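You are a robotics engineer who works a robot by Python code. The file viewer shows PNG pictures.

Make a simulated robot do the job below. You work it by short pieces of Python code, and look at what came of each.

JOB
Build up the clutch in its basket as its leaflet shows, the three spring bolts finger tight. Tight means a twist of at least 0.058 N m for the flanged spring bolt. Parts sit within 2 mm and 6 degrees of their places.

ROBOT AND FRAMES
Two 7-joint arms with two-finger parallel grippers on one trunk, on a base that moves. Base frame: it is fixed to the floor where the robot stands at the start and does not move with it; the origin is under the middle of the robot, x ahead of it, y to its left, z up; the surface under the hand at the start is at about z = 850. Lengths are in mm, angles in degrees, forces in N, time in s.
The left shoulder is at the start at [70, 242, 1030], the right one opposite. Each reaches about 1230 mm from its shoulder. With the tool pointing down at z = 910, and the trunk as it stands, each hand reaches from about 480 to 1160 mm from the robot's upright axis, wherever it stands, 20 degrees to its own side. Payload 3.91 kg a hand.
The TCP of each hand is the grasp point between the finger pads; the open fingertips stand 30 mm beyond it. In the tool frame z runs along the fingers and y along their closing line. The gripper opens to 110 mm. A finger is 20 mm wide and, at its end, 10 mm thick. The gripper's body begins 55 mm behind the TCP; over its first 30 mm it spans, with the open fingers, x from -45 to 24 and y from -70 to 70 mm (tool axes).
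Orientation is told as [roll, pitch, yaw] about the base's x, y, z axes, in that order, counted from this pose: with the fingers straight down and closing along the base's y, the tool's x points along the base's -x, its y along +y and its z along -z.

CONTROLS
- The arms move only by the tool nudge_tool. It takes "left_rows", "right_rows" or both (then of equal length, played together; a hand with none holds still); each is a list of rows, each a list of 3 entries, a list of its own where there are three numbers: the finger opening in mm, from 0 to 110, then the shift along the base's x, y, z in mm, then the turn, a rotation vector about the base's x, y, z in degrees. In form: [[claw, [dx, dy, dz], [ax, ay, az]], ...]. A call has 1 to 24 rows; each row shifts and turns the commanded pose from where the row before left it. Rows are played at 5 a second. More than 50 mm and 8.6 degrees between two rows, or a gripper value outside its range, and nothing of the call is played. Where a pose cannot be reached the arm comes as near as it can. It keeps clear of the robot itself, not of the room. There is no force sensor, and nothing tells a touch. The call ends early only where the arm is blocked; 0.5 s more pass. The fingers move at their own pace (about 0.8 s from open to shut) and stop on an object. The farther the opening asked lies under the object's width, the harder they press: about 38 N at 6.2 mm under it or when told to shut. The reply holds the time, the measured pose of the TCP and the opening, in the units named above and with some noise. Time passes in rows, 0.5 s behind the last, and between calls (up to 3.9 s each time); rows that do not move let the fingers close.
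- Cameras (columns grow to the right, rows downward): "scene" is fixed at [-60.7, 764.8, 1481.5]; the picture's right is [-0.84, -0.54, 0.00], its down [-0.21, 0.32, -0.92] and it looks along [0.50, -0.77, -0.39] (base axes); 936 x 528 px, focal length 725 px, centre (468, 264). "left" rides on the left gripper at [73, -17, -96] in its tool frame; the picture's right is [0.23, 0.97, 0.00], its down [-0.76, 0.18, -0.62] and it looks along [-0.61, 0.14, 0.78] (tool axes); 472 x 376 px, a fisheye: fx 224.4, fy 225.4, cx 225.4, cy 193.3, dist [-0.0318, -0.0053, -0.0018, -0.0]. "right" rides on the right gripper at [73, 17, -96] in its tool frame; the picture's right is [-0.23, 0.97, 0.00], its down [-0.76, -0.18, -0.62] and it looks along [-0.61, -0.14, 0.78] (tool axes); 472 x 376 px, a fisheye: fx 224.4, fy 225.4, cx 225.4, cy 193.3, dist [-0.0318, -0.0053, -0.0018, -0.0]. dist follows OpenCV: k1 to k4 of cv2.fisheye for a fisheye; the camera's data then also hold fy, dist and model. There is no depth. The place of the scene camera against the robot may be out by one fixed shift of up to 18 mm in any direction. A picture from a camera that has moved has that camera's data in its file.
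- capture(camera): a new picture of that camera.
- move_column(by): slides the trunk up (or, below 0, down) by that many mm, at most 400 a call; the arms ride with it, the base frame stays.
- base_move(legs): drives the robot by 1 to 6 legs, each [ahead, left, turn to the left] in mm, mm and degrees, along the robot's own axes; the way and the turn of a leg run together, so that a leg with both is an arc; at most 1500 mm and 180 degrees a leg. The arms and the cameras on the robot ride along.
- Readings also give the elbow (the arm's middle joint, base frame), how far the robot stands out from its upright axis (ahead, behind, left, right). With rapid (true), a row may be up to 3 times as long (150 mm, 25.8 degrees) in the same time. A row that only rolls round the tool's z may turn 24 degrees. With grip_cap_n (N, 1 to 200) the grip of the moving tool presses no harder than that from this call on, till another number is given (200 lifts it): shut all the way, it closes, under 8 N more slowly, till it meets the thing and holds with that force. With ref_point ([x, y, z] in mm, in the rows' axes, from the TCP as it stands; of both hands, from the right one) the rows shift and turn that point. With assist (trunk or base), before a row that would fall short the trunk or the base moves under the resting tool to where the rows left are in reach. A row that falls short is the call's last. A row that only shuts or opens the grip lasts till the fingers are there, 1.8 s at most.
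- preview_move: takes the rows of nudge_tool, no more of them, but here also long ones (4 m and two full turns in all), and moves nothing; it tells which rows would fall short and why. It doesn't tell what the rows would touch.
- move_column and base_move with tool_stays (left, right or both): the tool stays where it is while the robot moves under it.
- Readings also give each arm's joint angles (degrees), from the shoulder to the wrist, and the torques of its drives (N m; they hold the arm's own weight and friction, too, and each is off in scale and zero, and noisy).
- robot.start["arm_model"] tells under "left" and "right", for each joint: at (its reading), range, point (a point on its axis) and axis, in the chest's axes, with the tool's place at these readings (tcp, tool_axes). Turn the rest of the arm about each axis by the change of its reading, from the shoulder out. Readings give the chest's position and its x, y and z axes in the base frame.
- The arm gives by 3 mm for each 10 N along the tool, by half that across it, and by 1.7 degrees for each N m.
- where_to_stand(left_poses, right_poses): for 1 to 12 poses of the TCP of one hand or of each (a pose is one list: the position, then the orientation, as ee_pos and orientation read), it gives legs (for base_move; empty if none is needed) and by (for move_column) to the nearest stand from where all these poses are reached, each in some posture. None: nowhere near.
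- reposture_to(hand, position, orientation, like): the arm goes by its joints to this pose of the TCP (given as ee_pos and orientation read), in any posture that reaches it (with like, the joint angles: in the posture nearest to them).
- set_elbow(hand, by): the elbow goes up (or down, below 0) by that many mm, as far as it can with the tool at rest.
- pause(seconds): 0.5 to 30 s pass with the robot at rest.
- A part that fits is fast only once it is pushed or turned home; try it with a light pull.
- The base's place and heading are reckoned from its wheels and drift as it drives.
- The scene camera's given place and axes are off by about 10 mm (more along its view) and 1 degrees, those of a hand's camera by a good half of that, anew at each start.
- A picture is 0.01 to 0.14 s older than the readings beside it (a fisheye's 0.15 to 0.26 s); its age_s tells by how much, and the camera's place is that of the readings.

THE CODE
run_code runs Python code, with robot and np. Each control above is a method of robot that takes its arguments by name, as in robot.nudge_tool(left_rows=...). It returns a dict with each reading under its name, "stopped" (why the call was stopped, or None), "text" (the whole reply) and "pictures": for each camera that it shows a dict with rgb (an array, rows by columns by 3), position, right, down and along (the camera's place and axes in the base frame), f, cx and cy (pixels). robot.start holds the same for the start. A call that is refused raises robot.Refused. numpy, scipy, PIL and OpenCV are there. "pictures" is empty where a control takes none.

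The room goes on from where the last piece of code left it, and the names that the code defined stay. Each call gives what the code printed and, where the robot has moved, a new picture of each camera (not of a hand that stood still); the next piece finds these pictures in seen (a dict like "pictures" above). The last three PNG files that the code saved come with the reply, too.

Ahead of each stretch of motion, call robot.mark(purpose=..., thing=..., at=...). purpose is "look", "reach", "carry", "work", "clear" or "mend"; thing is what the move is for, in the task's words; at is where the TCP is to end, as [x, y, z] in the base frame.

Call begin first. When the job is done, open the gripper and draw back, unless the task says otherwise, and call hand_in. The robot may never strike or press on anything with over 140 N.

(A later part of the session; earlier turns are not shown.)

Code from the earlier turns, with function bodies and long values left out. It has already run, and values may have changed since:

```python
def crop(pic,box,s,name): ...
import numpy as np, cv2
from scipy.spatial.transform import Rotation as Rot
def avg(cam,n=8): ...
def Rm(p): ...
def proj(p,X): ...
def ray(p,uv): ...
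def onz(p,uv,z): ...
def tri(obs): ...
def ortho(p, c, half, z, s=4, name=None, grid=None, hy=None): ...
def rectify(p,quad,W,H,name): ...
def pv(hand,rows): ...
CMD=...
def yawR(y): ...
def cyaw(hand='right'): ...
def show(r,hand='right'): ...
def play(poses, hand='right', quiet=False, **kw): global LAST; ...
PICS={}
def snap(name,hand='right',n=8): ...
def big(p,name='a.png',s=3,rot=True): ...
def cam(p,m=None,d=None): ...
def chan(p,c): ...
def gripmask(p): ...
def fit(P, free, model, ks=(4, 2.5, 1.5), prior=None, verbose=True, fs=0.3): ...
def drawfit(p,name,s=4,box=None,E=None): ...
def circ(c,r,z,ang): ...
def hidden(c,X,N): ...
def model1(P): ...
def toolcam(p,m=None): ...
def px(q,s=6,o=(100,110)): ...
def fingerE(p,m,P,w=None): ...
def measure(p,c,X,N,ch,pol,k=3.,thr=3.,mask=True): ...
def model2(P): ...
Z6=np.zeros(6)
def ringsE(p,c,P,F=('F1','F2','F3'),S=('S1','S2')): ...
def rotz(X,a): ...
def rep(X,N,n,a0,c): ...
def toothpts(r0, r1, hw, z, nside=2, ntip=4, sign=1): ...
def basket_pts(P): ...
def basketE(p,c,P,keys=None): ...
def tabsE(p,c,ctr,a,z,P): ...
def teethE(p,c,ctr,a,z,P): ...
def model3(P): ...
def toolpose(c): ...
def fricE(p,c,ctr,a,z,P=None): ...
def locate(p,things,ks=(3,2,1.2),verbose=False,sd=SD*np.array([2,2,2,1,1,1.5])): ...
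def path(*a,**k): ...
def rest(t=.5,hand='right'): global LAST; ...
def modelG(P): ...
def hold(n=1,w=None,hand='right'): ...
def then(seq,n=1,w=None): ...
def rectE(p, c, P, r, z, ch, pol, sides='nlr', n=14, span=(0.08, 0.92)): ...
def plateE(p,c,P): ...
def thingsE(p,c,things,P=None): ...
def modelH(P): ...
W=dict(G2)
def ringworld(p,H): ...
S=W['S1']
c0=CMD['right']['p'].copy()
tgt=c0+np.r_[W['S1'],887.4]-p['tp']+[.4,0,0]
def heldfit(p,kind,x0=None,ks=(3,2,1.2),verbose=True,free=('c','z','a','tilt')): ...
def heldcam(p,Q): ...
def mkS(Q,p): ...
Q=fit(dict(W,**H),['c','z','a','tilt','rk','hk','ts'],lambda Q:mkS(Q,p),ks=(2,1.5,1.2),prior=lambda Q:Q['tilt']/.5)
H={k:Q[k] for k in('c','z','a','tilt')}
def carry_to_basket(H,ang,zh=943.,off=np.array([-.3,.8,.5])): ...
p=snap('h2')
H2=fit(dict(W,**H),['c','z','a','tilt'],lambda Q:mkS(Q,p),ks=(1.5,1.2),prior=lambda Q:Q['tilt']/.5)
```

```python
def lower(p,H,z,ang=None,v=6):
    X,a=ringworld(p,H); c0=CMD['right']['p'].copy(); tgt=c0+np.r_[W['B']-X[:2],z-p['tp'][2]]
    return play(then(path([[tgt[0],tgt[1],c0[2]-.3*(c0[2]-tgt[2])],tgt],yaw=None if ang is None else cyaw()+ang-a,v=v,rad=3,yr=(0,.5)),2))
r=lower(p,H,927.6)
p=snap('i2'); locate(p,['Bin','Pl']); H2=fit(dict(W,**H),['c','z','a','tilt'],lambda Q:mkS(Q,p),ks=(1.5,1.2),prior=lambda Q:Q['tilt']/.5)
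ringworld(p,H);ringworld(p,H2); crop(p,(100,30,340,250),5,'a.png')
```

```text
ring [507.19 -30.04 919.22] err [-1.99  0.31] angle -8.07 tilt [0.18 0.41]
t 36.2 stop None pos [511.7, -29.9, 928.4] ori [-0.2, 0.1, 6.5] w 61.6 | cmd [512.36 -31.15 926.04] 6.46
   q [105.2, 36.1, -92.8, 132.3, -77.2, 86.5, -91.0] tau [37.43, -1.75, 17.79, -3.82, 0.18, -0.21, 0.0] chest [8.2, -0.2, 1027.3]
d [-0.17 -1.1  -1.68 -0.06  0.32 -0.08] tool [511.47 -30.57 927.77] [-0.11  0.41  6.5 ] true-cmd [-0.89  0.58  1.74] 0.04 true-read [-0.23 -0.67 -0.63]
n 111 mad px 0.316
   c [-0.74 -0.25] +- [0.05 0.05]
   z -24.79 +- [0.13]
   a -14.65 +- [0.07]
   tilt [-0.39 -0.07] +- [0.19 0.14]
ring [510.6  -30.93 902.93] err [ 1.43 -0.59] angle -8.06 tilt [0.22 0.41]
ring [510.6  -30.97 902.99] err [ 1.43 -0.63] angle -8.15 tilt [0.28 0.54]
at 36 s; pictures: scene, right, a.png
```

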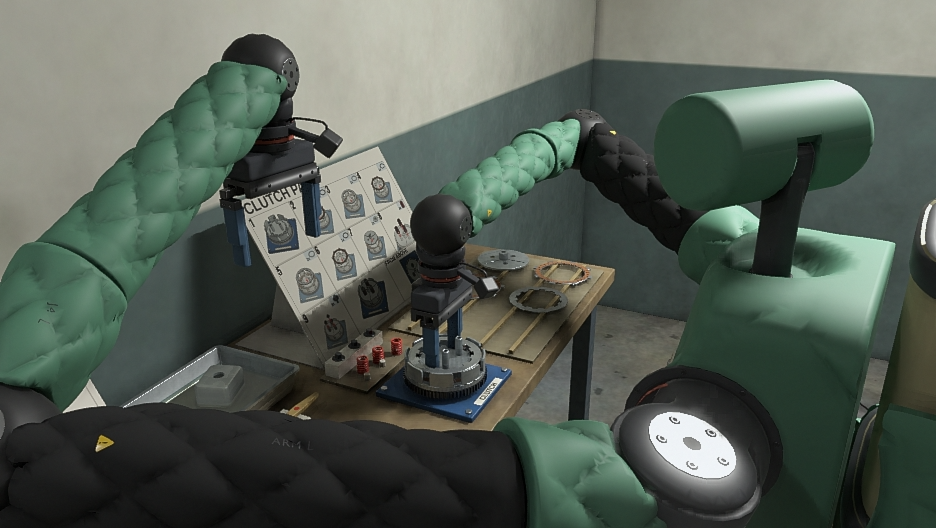

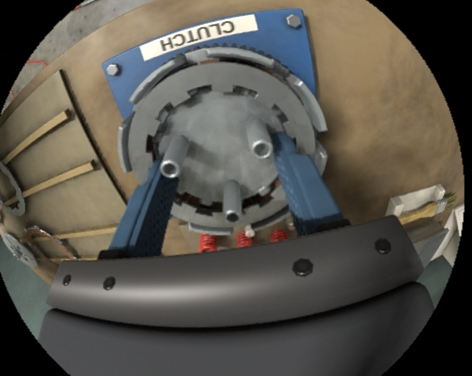

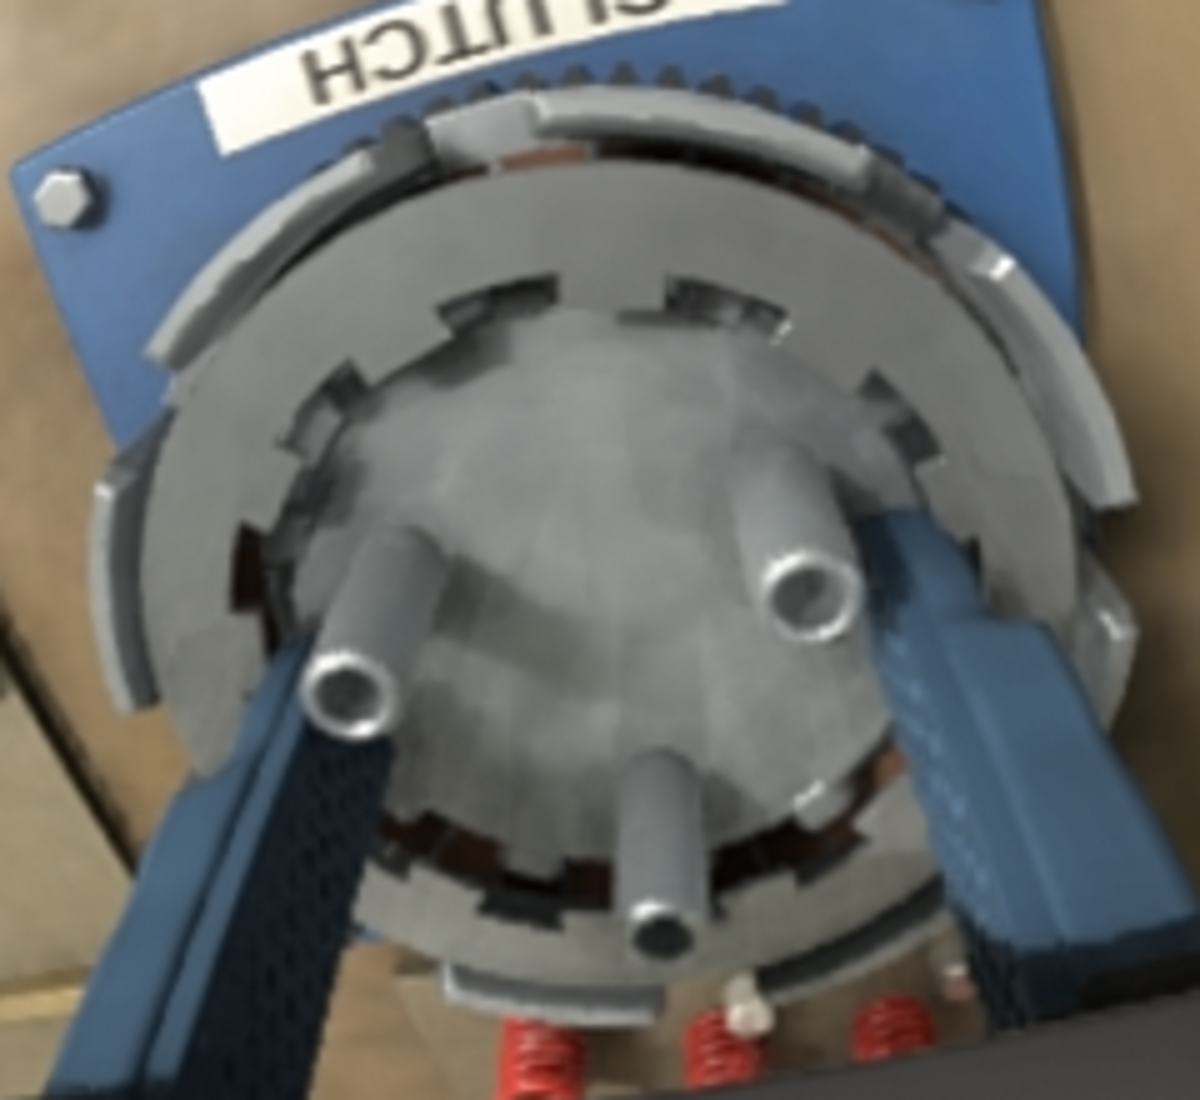

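```python
X,a=ringworld(p,H); c0=CMD['right']['p'].copy()
r=play([(c0+np.r_[W['B']-X[:2],-.3],cyaw(),67.)]*3)
p=snap('i2b'); locate(p,['Bin','Pl']); ringworld(p,H)
```

```text
ring [510.6  -30.93 902.93] err [ 1.43 -0.59] angle -8.06 tilt [0.22 0.41]
t 36.9 stop None pos [511.0, -29.9, 928.7] ori [-0.2, 0.1, 6.4] w 61.6 | cmd [510.94 -30.57 925.74] 6.46
   q [105.2, 36.0, -92.7, 132.4, -77.2, 86.5, -90.8] tau [37.22, -3.31, 19.39, -3.45, 0.41, -0.2, -0.09] chest [8.5, -0.1, 1027.2]
d [ 0.51  0.25  0.05 -0.03  0.31 -0.02] tool [510.59 -30.27 927.77] [-0.09  0.27  6.51] true-cmd [-0.35  0.3   2.04] 0.05 true-read [-0.41 -0.37 -0.93]
ring [509.77 -30.61 902.93] err [ 0.6  -0.27] angle -8.05 tilt [0.08 0.38]
at 37 s; pictures: scene
```

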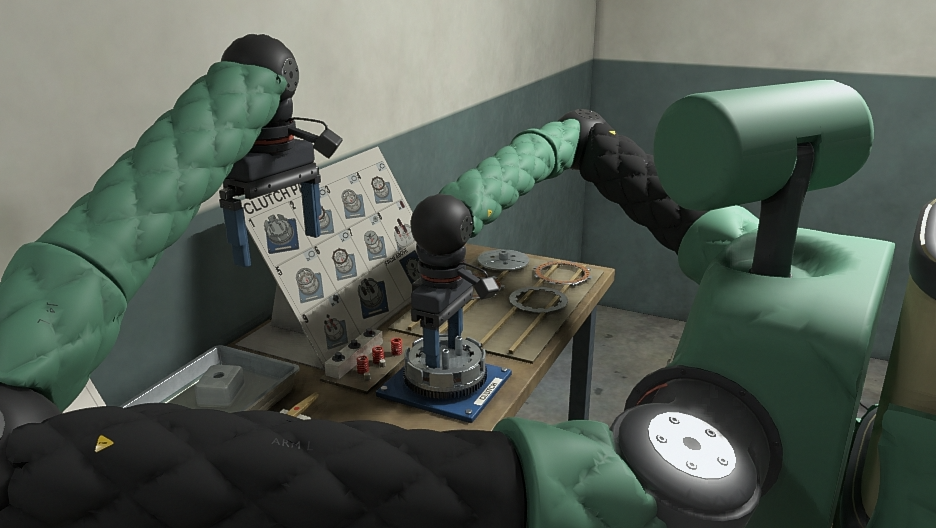

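```python
X,a=ringworld(p,H); c0=CMD['right']['p'].copy()
play([(c0+np.r_[.8*(W['B']-X[:2]),.6],cyaw(),67.)]*1,quiet=True)
robot.mark(purpose='clear',thing='first steel plate',at=[510,-30,980])
r=play(hold(3,w=57.5))
p=snap('j2'); locate(p,['Bin','Pl']); crop(p,(100,30,340,250),5,'a.png')
crop(avg('scene',4),(395,322,500,412),10,'b.png')
```

```text
ring [509.77 -30.61 902.93] err [ 0.6  -0.27] angle -8.05 tilt [0.08 0.38]
t 39.0 stop None pos [508.7, -29.2, 928.7] ori [-0.1, -0.3, 6.6] w 57.4 | cmd [510.46 -30.35 926.34] 6.46
   q [105.3, 35.9, -92.6, 132.6, -77.3, 86.5, -90.6] tau [38.39, -1.44, 18.7, -4.92, 0.18, -0.06, -0.03] chest [8.4, -0.0, 1027.2]
d [-0.47  1.02 -0.53  0.05  0.24  0.01] tool [509.41 -29.55 928.67] [0.08 0.   6.53] true-cmd [-1.05  0.8   2.33] 0.06 true-read [ 0.71 -0.35 -0.03]
at 39 s; pictures: scene, right, a.png, b.png
```

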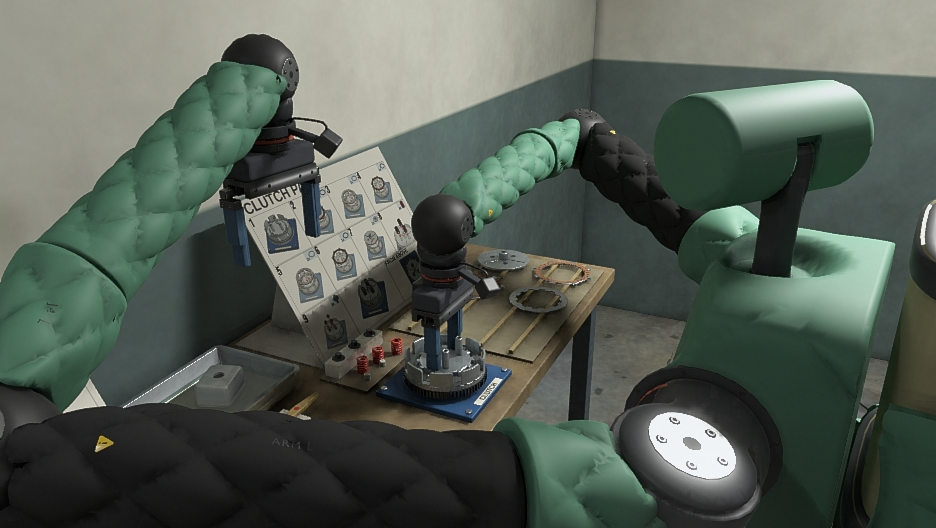

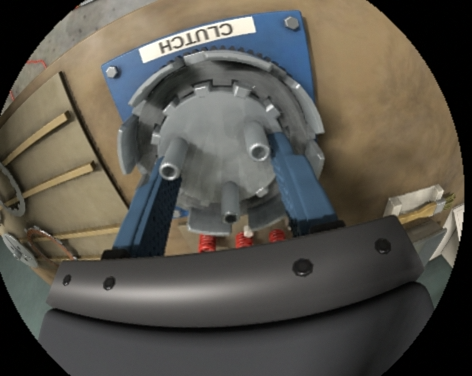

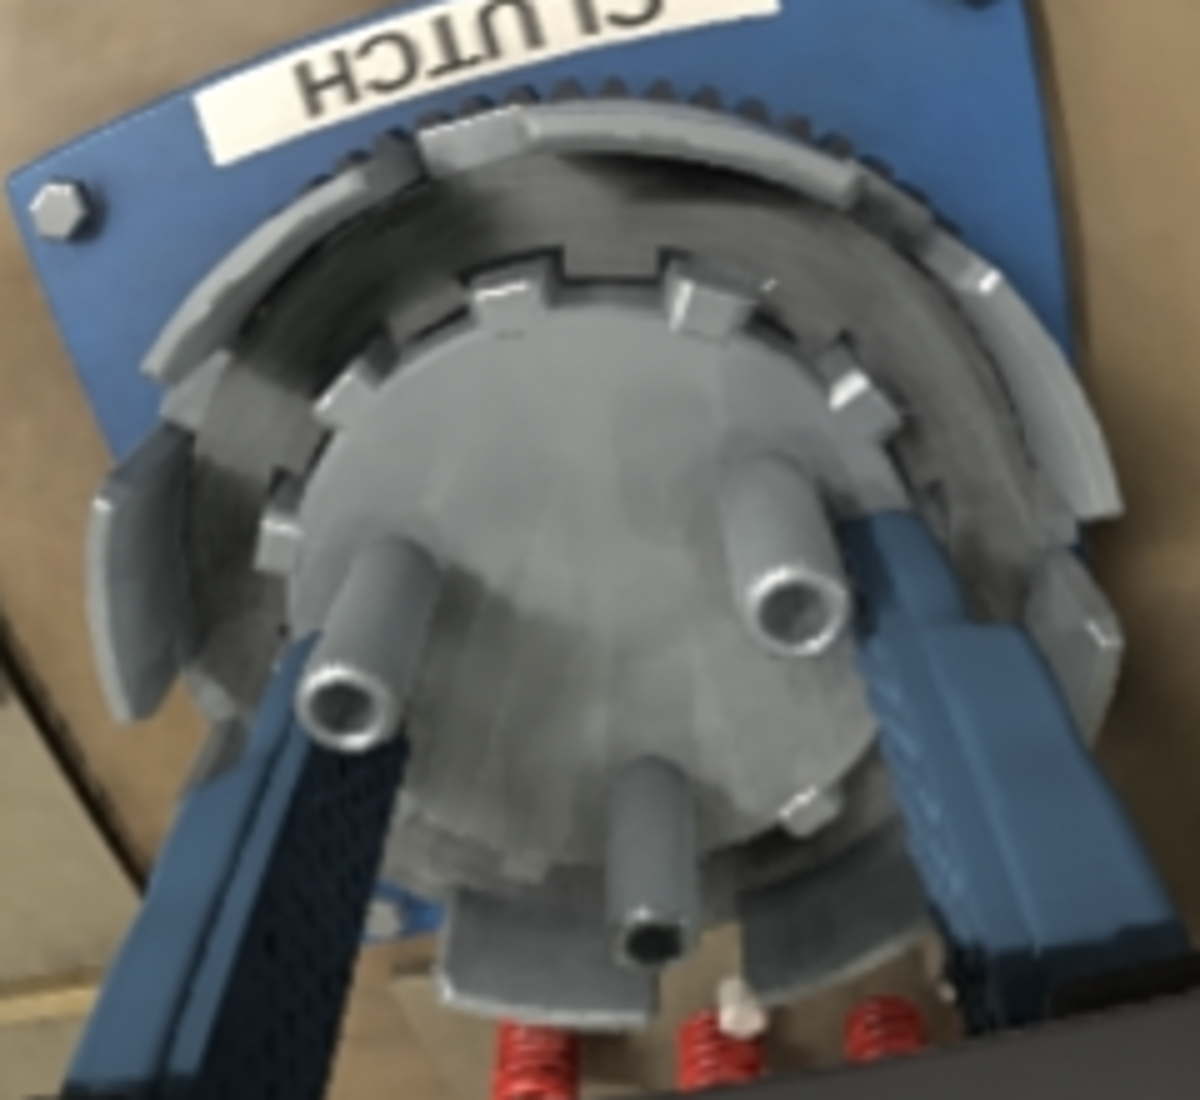

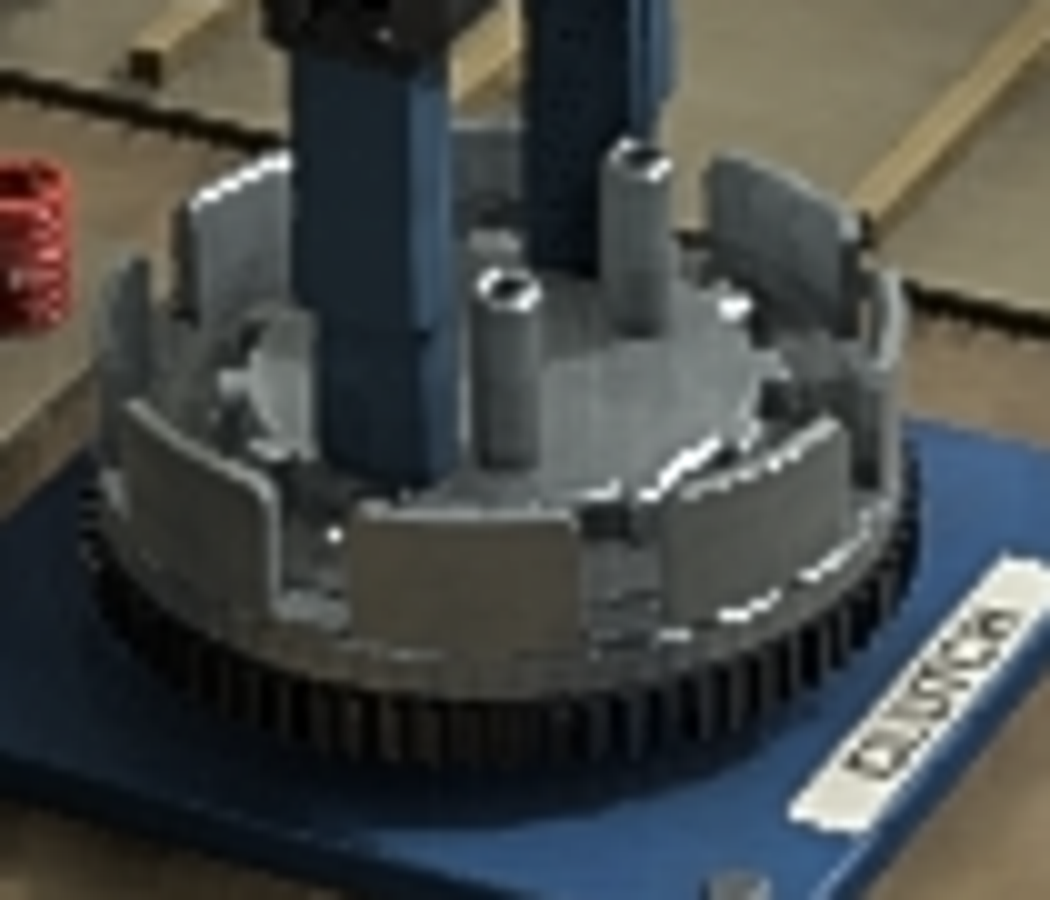

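```python
def seatS(p,z0):
    def mk(Q):
        E=teethE(p,p['c'],Q['c'],Q['a'],Q['z'],W); out=[]
        for j,e in enumerate(E):
            rel=e[2][:,:2]-W['B']; near=rel@(p['c']['position'][:2]-W['B'])/np.linalg.norm(rel,axis=1)/np.linalg.norm(p['c']['position'][:2]-W['B'])
            out.append((e[0],e[1],e[2],e[3],'gray',-1,(near>.8) if j<2 else (near>.2)))
        return out
    return fit(dict(c=W['B'].copy(),z=z0,a=-8.),['c','z','a'],mk,ks=(2,1.5,1.2))
Q=seatS(p,888.6); drawfit(p,'a.png',5,(100,30,340,250))
sc=avg('scene',8); cs=cam(sc,Z6,W['ds']); R=Rot.from_euler('xyz',p['te'],degrees=True); w=57.4/2
X=[[x,-w,-30] for x in np.linspace(-10,10,9)]+[[x,w+10,-30] for x in np.linspace(-8,8,9)]+[[-10,w+y,-30] for y in np.linspace(0,8,5)]+[[10,-w,z] for z in np.linspace(-30,0,9)]+[[-10,w,z] for z in np.linspace(-30,0,9)]
drawfit(sc,'b.png',20,(415,335,470,385),E=[(sc,cs,p['tp']+R.apply(X))])
c0=CMD['right']['p'].copy(); S=W['F2']
robot.mark(purpose='reach',thing='second friction plate',at=[659,-346,889])
r=play(then(path([[c0[0],c0[1],985],[S[0]+1.2,S[1]+.7,950],[S[0]+1.2,S[1]+.7,904]],yaw=-8,w=62,rad=28,v=36,yr=(.17,.9),wr=(.3,.7)),2))
p=snap('f2'); locate(p,['F2'],verbose=True); drawfit(p,'c.png',3)
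```

```text
n 48 mad px 0.188
   c [508.82 -30.15] +- [0.04 0.05]
   z 885.66 +- [0.18]
   a -7.98 +- [0.09]
t 43.7 stop None pos [658.9, -344.0, 905.2] ori [-0.2, 0.1, -7.9] w 62.3 | cmd [ 659.83 -344.83  904.  ] -8.0
   q [102.4, 65.6, -96.0, 118.9, -83.4, 92.1, -119.0] tau [32.94, -4.38, 21.1, -1.99, 0.17, -0.3, 0.09] chest [9.1, -2.0, 1026.9]
n 189 mad px 0.191
   d [ 1.37 -2.65  0.13  0.04  0.06  0.03] +- [0.11 0.14 0.09 0.05 0.05 0.03]
d [ 1.37 -2.65  0.13  0.04  0.06  0.03] tool [ 659.26 -347.18  905.21] [-0.2   0.07 -7.76] true-cmd [-0.57 -2.35  1.21] 0.24 true-read [ 0.36 -3.18  0.01]
at 44 s; pictures: scene, right, a.png, b.png, c.png
```

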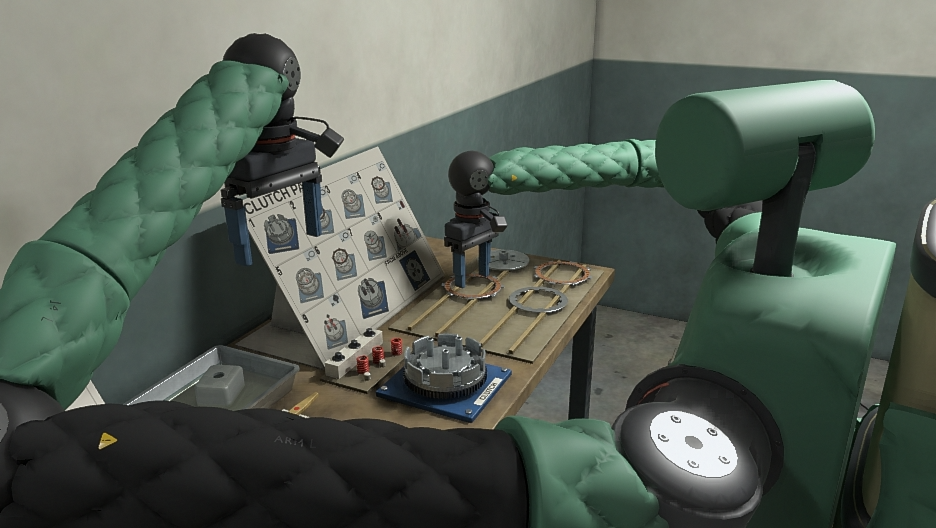

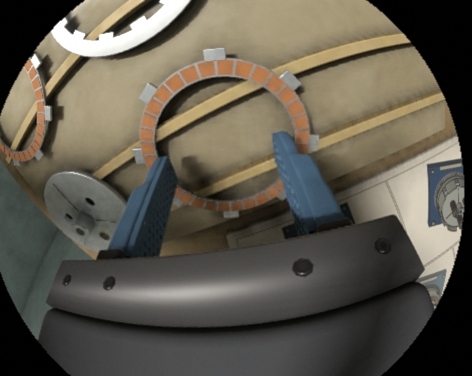

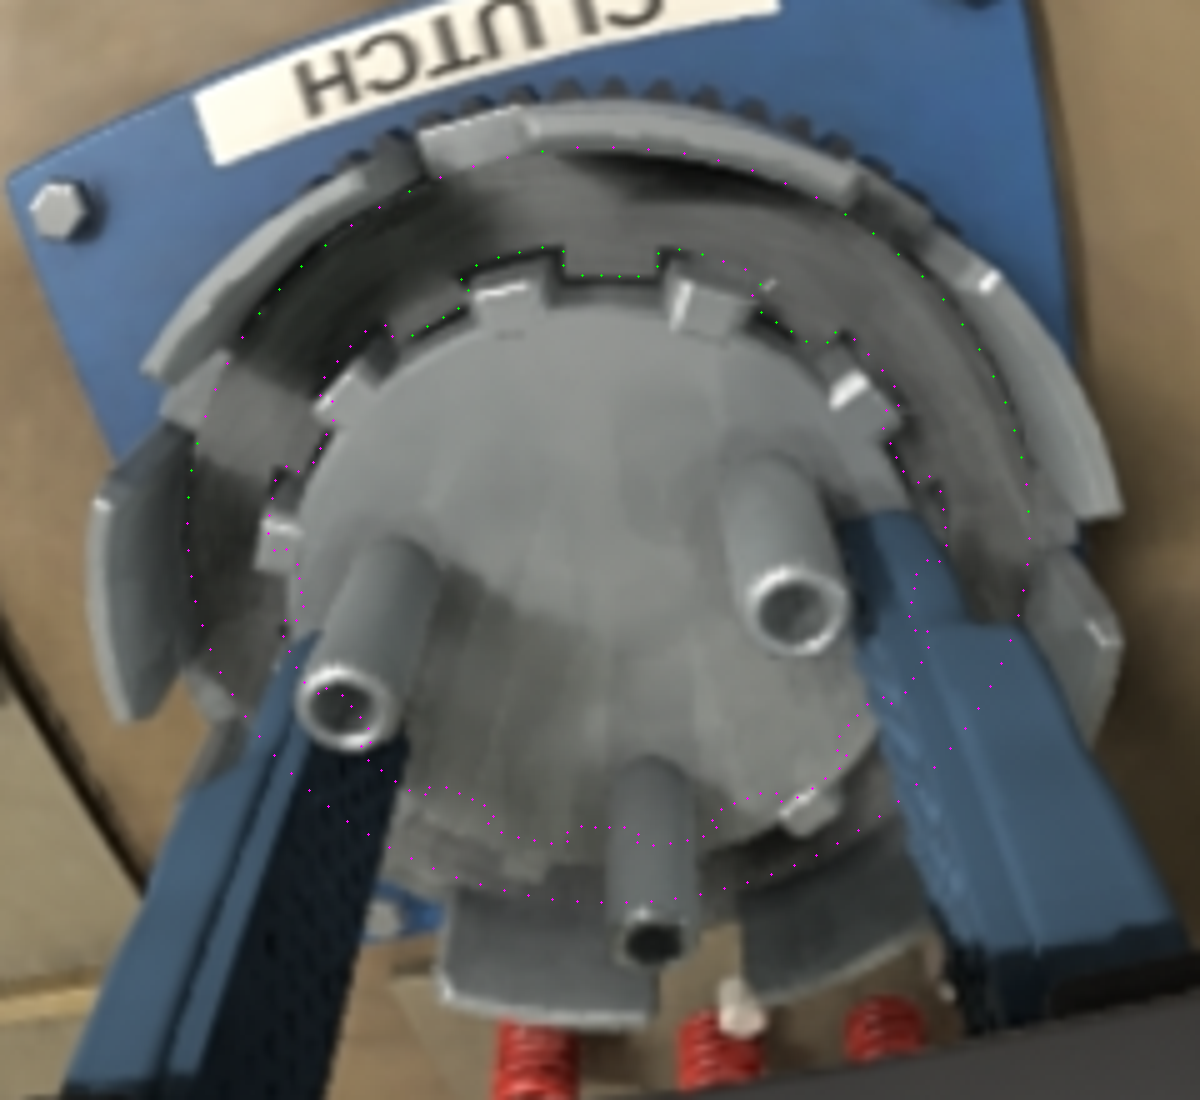

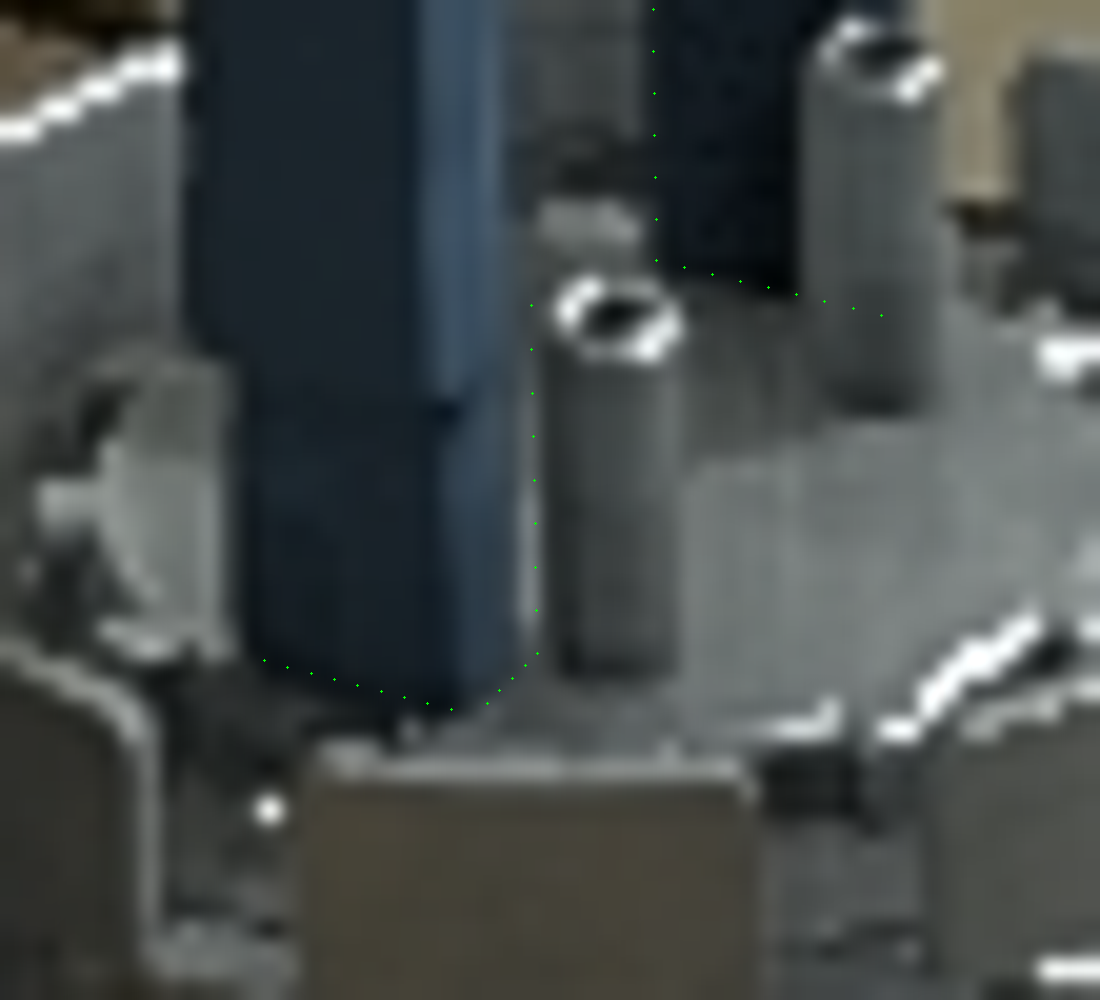

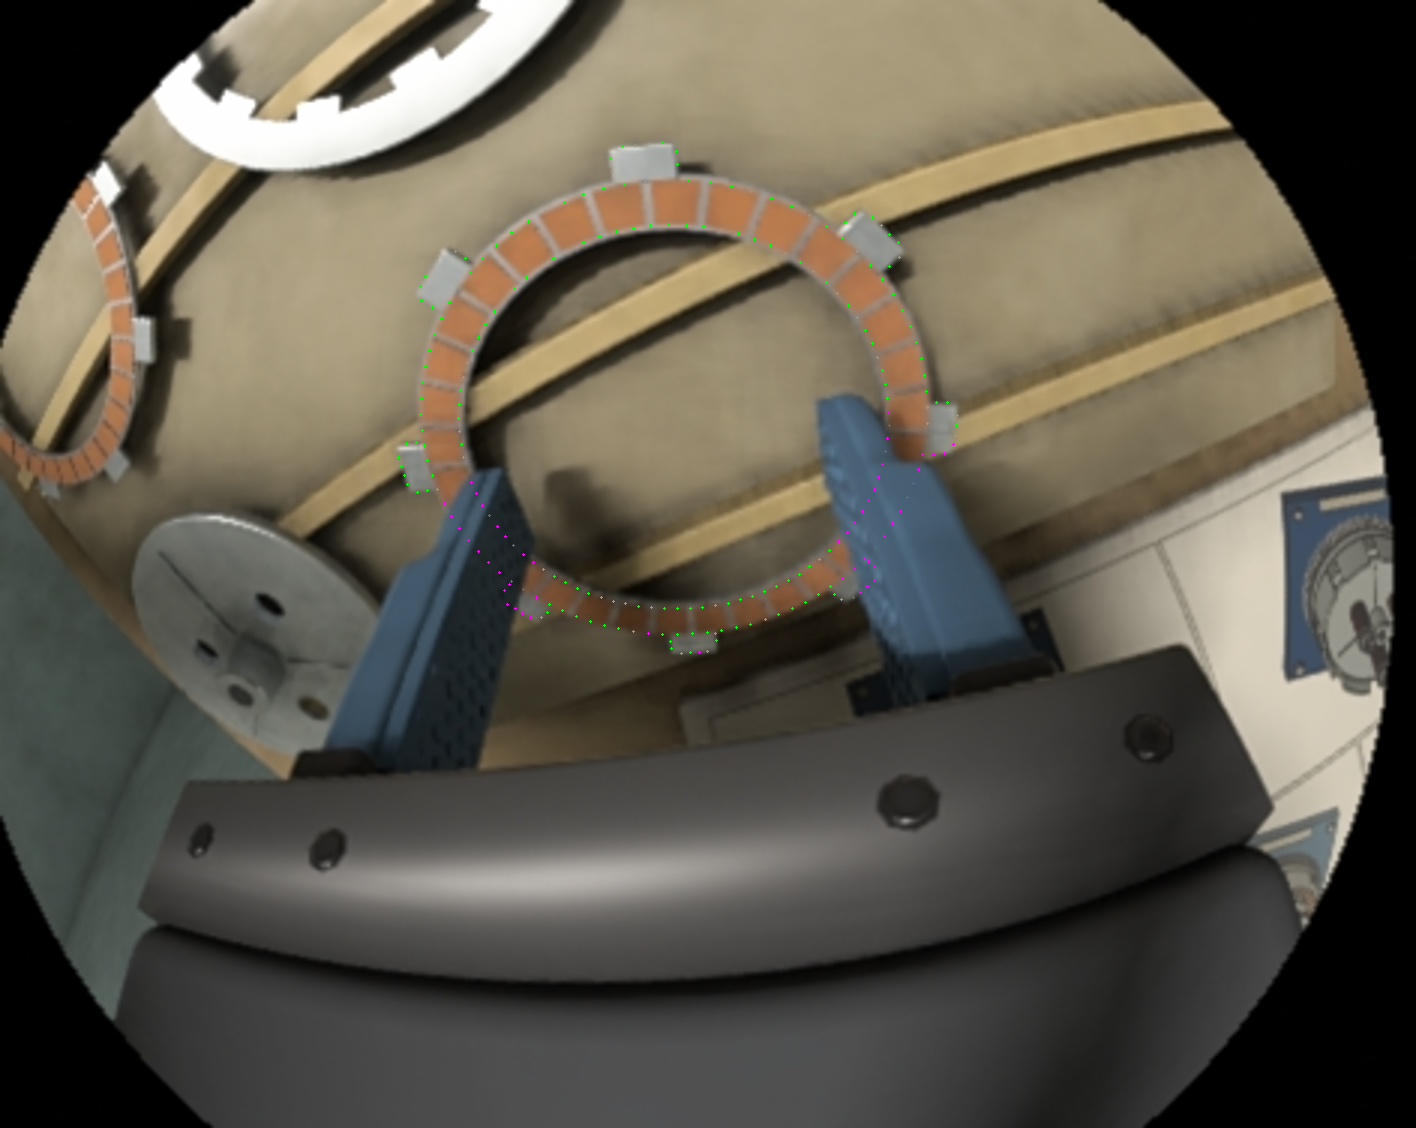

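```python
def pick_ring(p,key,z,w):
    c0=CMD['right']['p'].copy(); tgt=c0+np.r_[W[key],z]-p['tp']
    return play(then(then(path([[tgt[0],tgt[1],c0[2]-6],tgt],v=7,rad=3),1),3,w=w))
r=pick_ring(p,'F2',888.4,76)
p=snap('g3'); H=heldfit(p,'F',dict(c=[0,0],z=-23.7,a=-8.2,tilt=[0,0])); drawfit(p,'a.png',5,(100,30,340,250))
```

```text
t 45.6 stop None pos [656.9, -343.7, 890.1] ori [-0.2, 0.2, -7.9] w 72.1 | cmd [ 659.2  -343.18  887.19] -8.0
   q [101.2, 65.7, -96.4, 119.4, -84.5, 91.1, -118.7] tau [32.88, -5.39, 22.28, -1.69, 0.07, -0.11, 0.14] chest [9.1, -1.9, 1026.9]
n 180 mad px 0.21
   c [ 0.95 -0.05] +- [0.02 0.03]
   z -24.52 +- [0.05]
   a -8.16 +- [0.04]
   tilt [ 0.18 -0.26] +- [0.07 0.06]
at 46 s; pictures: scene, right, a.png
```

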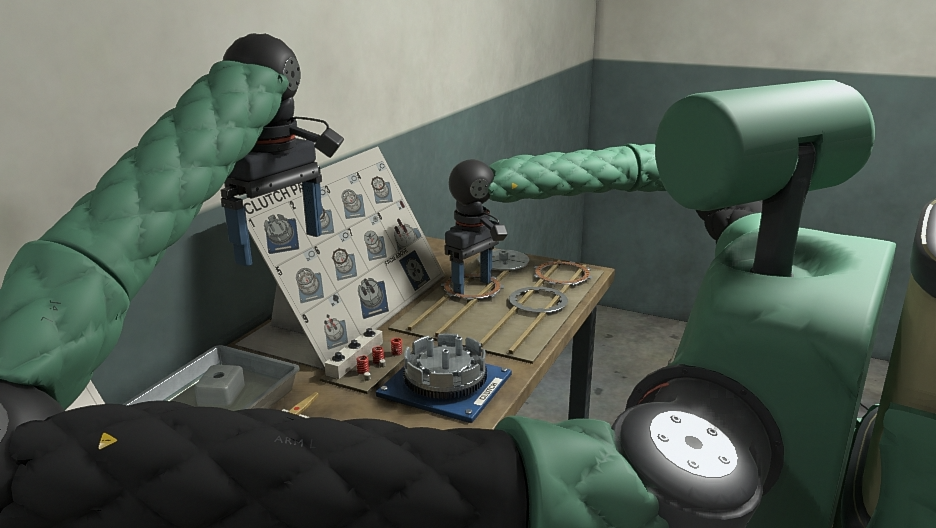

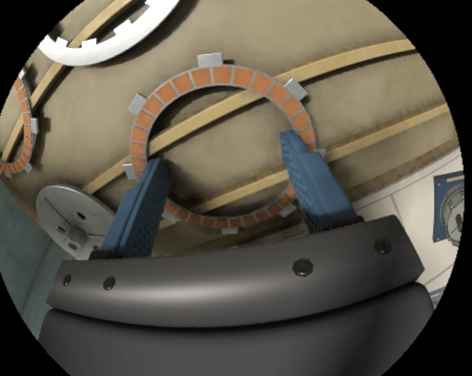

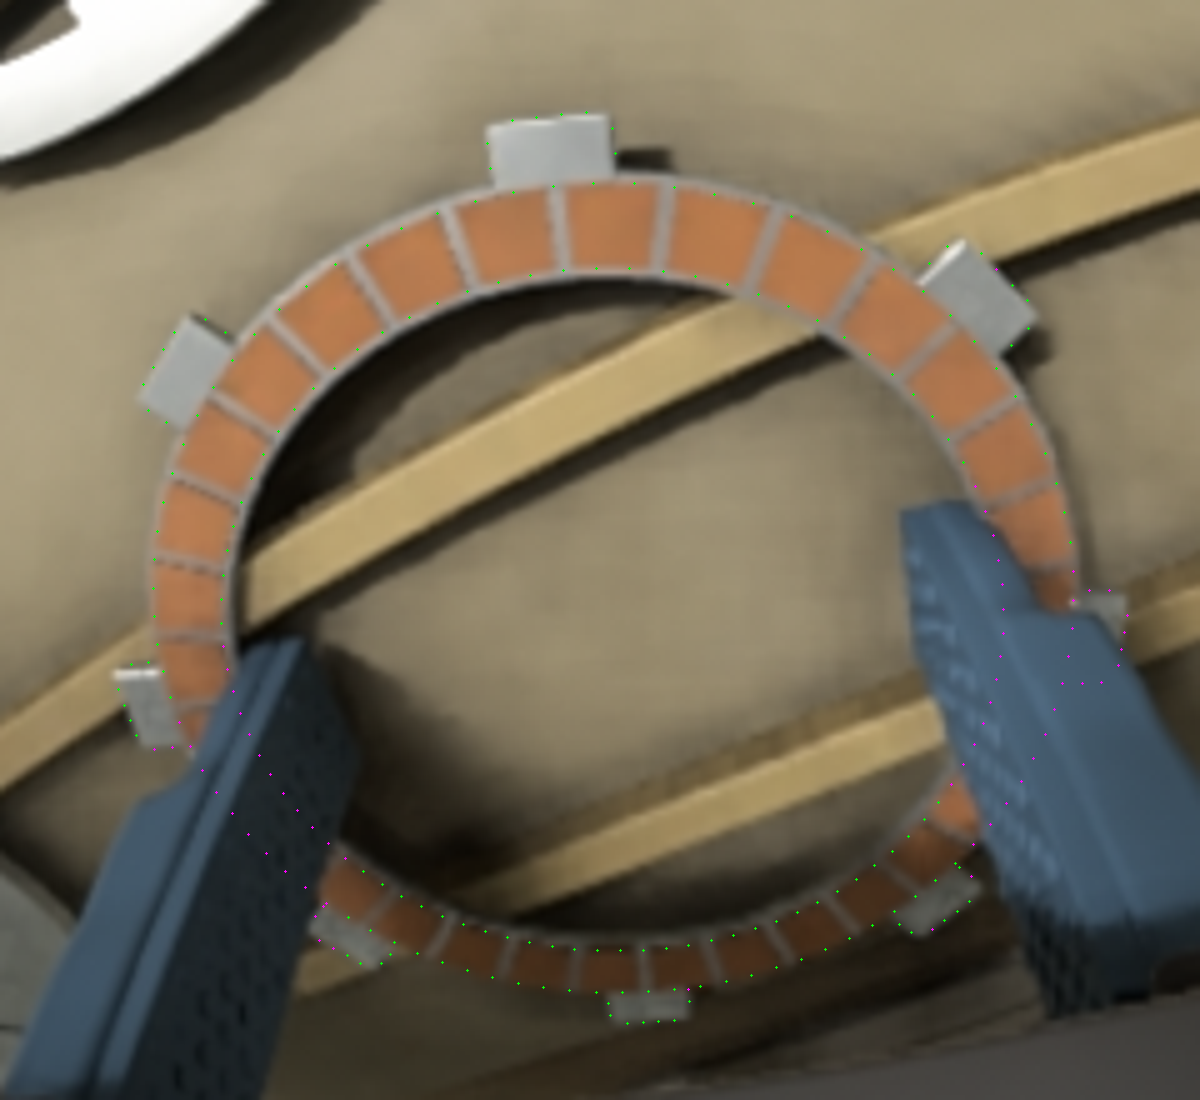

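```python
robot.mark(purpose='carry',thing='second friction plate',at=[508,-30,928])
r=carry_to_basket(H,7.,zh=944,off=np.array([-1.,.8,1.5]))
p=snap('h3'); locate(p,['Bin','Pl']); H2=heldfit(p,'F',H,ks=(1.5,1.2)); ringworld(p,H);ringworld(p,H2); crop(p,(100,0,340,250),5,'a.png')
```

```text
t 50.5 stop None pos [507.8, -29.7, 945.3] ori [-0.1, -0.1, 15.1] w 72.1 | cmd [509.44 -31.35 942.5 ] 15.06
   q [105.7, 36.0, -91.2, 132.4, -75.8, 87.5, -99.2] tau [37.26, -2.25, 18.11, -3.53, 0.16, -0.08, 0.12] chest [9.6, 0.6, 1028.1]
d [ 0.58  0.6  -0.01 -0.1   0.42 -0.01] tool [507.79 -29.36 945.31] [-0.09  0.12 15.03] true-cmd [-1.65  1.98  2.81] -0.03 true-read [-0.01  0.34  0.01]
n 153 mad px 0.216
   c [ 0.96 -0.13] +- [0.02 0.03]
   z -24.6 +- [0.07]
   a -8.18 +- [0.07]
   tilt [ 0.08 -0.13] +- [0.08 0.08]
ring [508.68 -29.21 920.79] err [-0.49  1.13] angle 6.87 tilt [-0.11 -0.13]
ring [508.71 -29.28 920.71] err [-0.46  1.06] angle 6.85 tilt [-0.  0.]
at 51 s; pictures: scene, right, a.png
```

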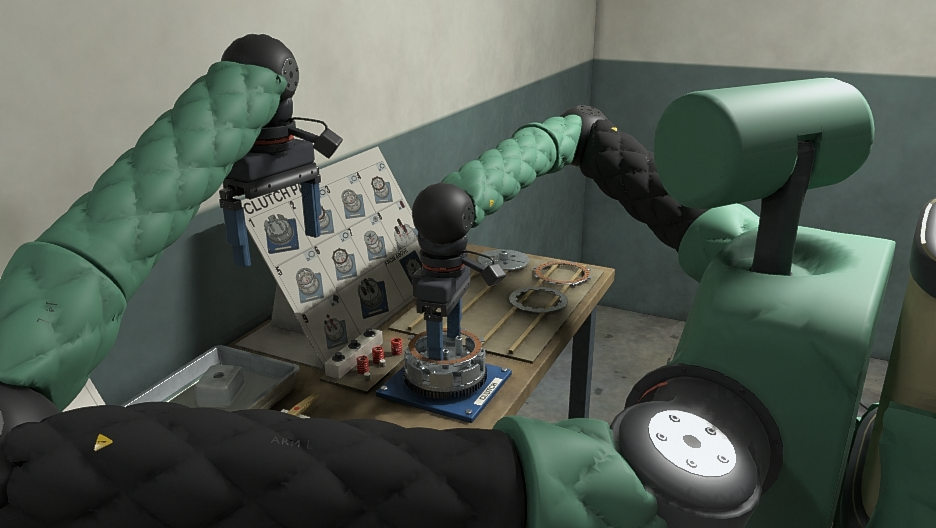

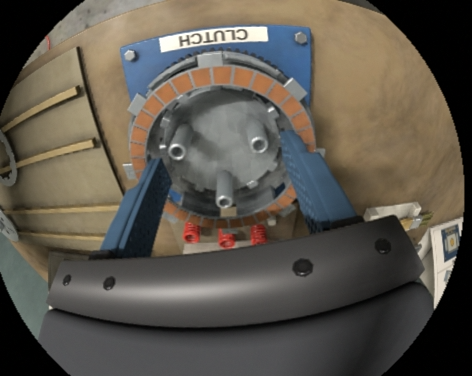

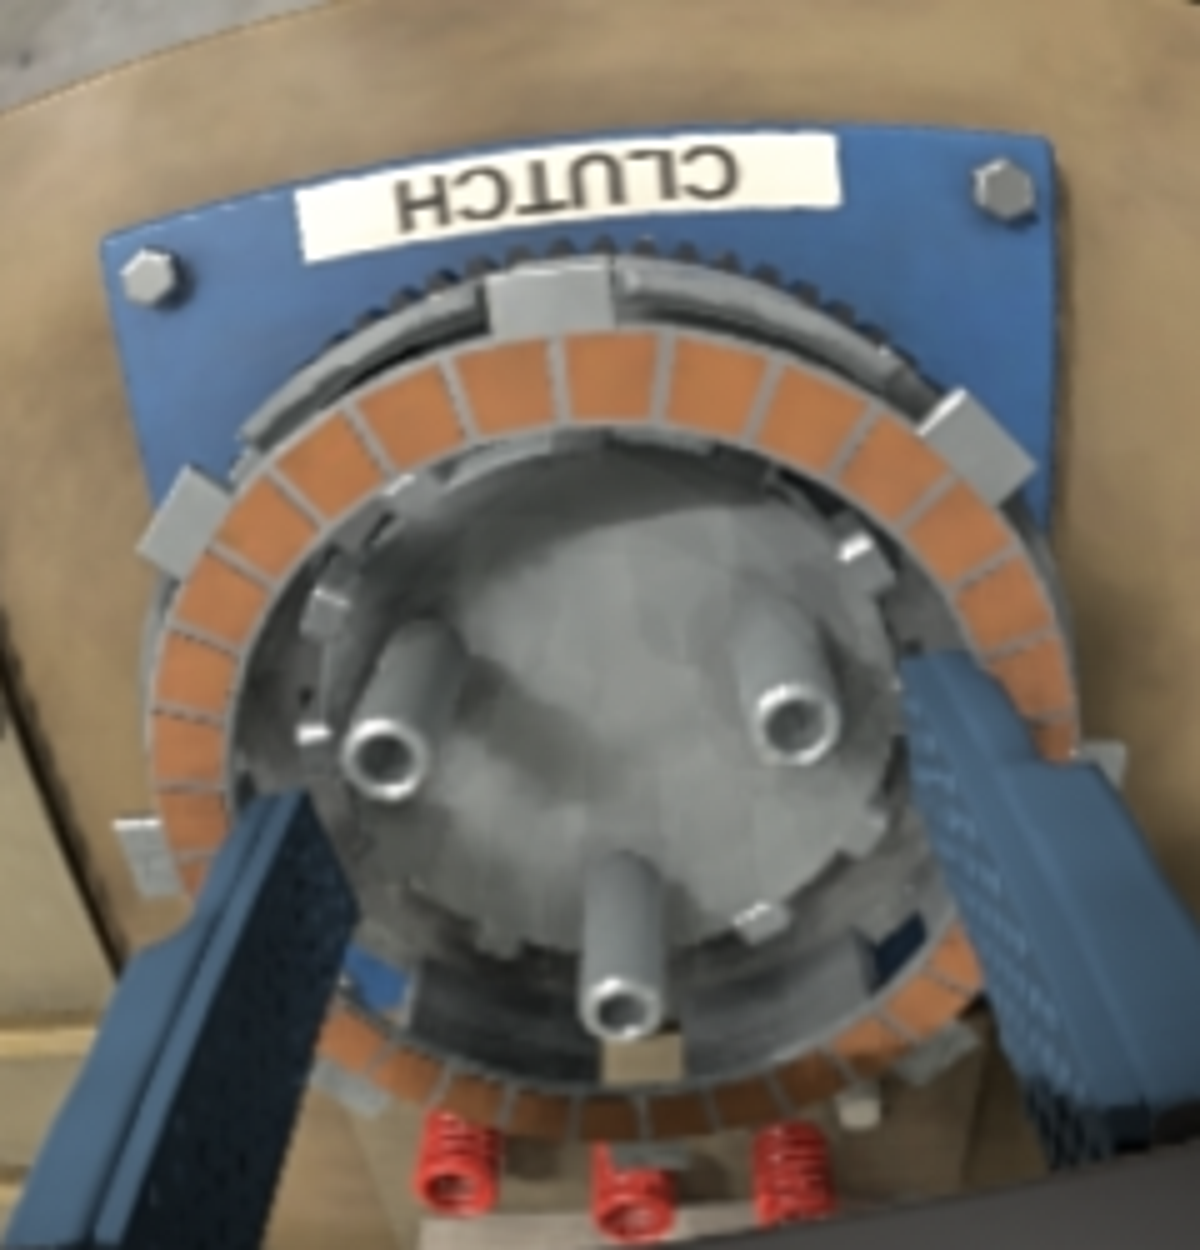

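```python
def lower(p,H,z,ang=None,v=6,typ=np.array([-.6,.8,1.8]),mix=.5):
    X,a=ringworld(p,H); c0=CMD['right']['p'].copy(); des=p['tp']+np.r_[W['B']-X[:2],z-p['tp'][2]]
    tgt=des-(mix*typ+(1-mix)*(p['tp']-c0))
    return play(then(path([[tgt[0],tgt[1],c0[2]-.3*(c0[2]-tgt[2])],tgt],yaw=None if ang is None else cyaw()+ang-a,v=v,rad=3,yr=(0,.5)),2))
r=lower(p,H,927.5)
p=snap('i3'); locate(p,['Bin','Pl']); H2=heldfit(p,'F',H,ks=(1.5,1.2)); ringworld(p,H); crop(p,(100,0,340,250),5,'a.png')
```

```text
ring [508.68 -29.21 920.79] err [-0.49  1.13] angle 6.87 tilt [-0.11 -0.13]
t 51.9 stop None pos [508.1, -29.8, 928.3] ori [-0.1, -0.2, 15.2] w 72.1 | cmd [509.41 -31.89 925.19] 15.06
   q [105.0, 36.1, -92.6, 132.9, -77.7, 86.5, -98.9] tau [36.06, -0.99, 17.18, -2.1, 0.67, -0.17, 0.19] chest [9.8, 0.7, 1027.9]
d [-0.88 -0.02 -0.64 -0.13  0.32 -0.02] tool [507.69 -30.53 927.89] [-0.13 -0.04 15.07] true-cmd [-1.71  1.36  2.7 ] 0.01 true-read [-0.41 -0.73 -0.41]
n 145 mad px 0.233
   c [ 0.97 -0.09] +- [0.02 0.03]
   z -24.5 +- [0.08]
   a -8.95 +- [0.12]
   tilt [ 0.09 -0.21] +- [0.09 0.09]
ring [508.65 -30.38 903.37] err [-0.52 -0.03] angle 6.91 tilt [-0.28 -0.13]
at 52 s; pictures: scene, right, a.png
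```

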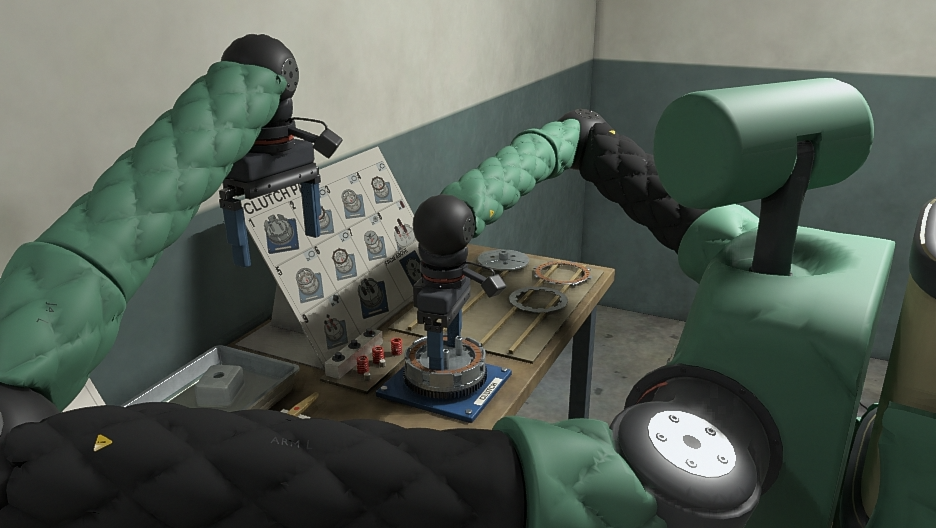

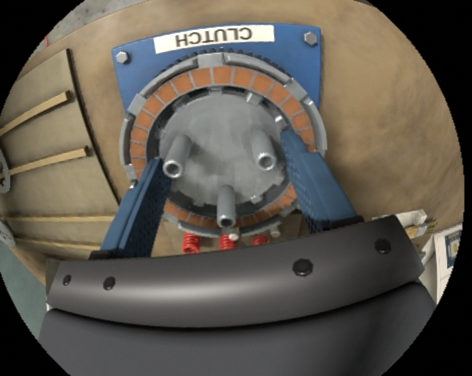

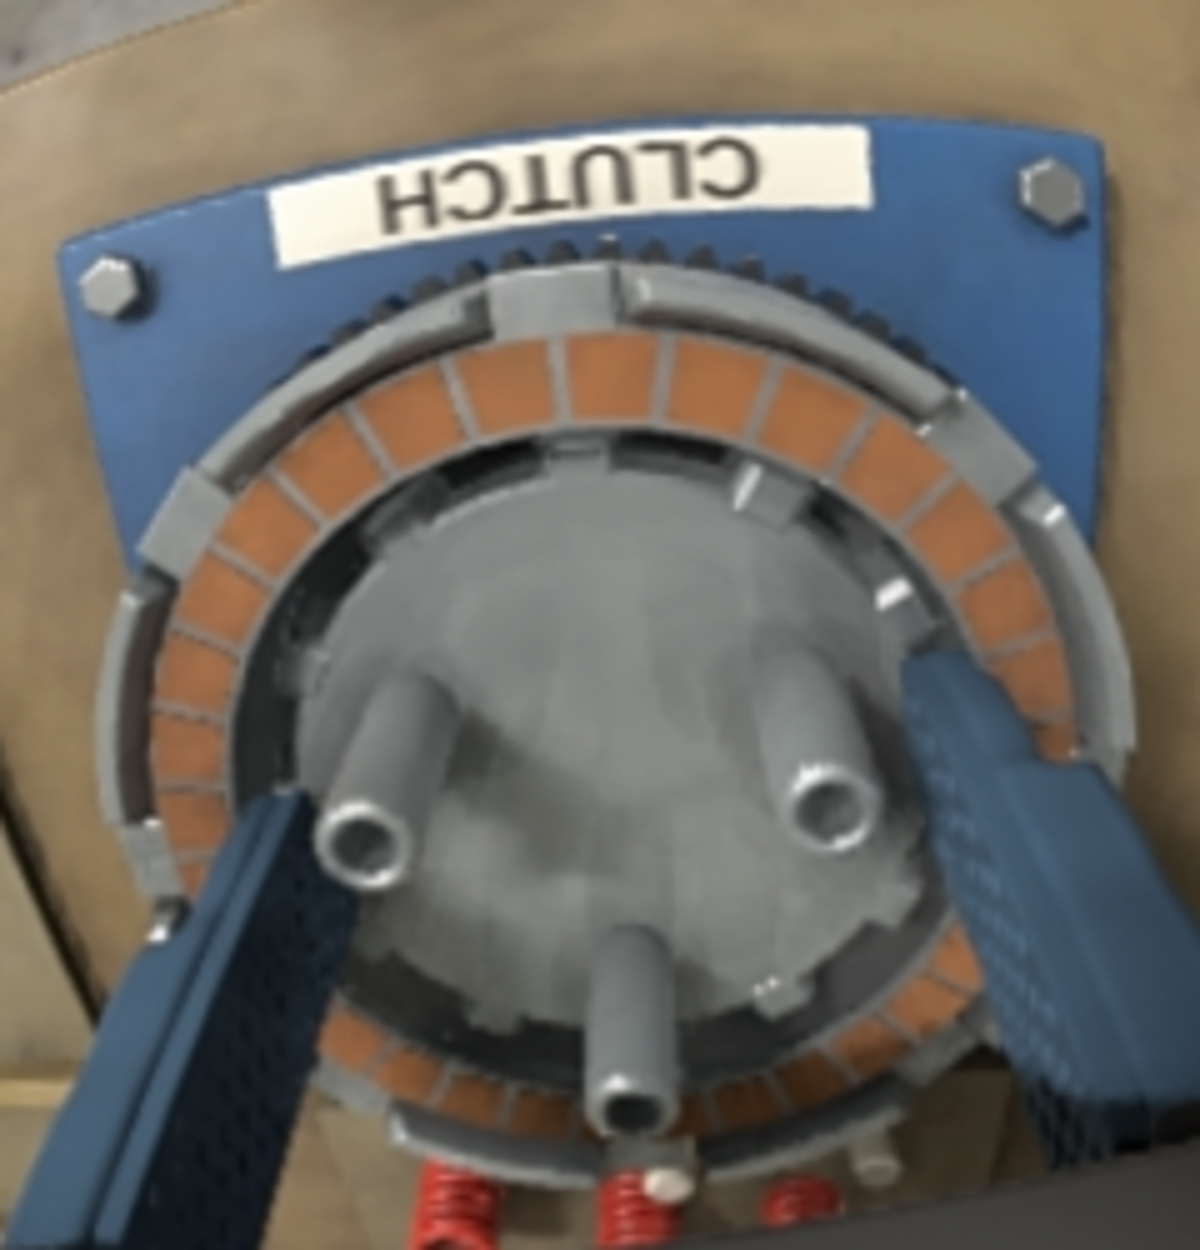

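```python
robot.mark(purpose='clear',thing='second friction plate',at=[508,-30,980])
r=play(hold(3,w=65))
p=snap('j3'); locate(p,['Bin','Pl'])
def seatF(p,z0):
    def mk(Q):
        R=Rot.from_rotvec([*Q['tilt'],0],degrees=True).as_matrix(); c=dict(p['c']); o=np.r_[Q['c'],Q['z']]
        c['position']=(p['c']['position']-o)@R; c['right'],c['down'],c['along']=Rm(p['c'])@R
        return fricE(p,c,(0,0),7.,0.)[:2]
    return fit(dict(c=W['B'].copy(),z=z0,tilt=[0,0]),['c','z','tilt'],mk,ks=(4,2.5,1.5))
Q=seatF(p,891.); drawfit(p,'a.png',5,(100,30,340,250))
Q=seatF(PICS['j1'],887.)
```

```text
t 52.9 stop None pos [507.6, -30.0, 928.3] ori [-0.1, -0.1, 15.2] w 65.1 | cmd [509.41 -31.89 925.19] 15.06
   q [104.9, 36.1, -92.6, 132.9, -77.6, 86.5, -99.0] tau [35.72, -1.19, 17.71, -4.38, 0.18, -0.28, 0.01] chest [9.5, 0.6, 1027.9]
d [-1.04 -0.16 -0.57 -0.11  0.26 -0.03] tool [507.09 -30.75 927.93] [-0.13 -0.02 15.1 ] true-cmd [-2.31  1.14  2.74] 0.04 true-read [-0.51 -0.75 -0.37]
n 119 mad px 0.225
   c [509.23 -30.32] +- [0.03 0.03]
   z 891.3 +- [0.09]
   tilt [-0.01  0.07] +- [0.12 0.11]
n 110 mad px 0.189
   c [509.4  -29.95] +- [0.02 0.03]
   z 886.71 +- [0.08]
   tilt [0.2  0.06] +- [0.12 0.09]
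at 53 s; pictures: scene, right, a.png
```

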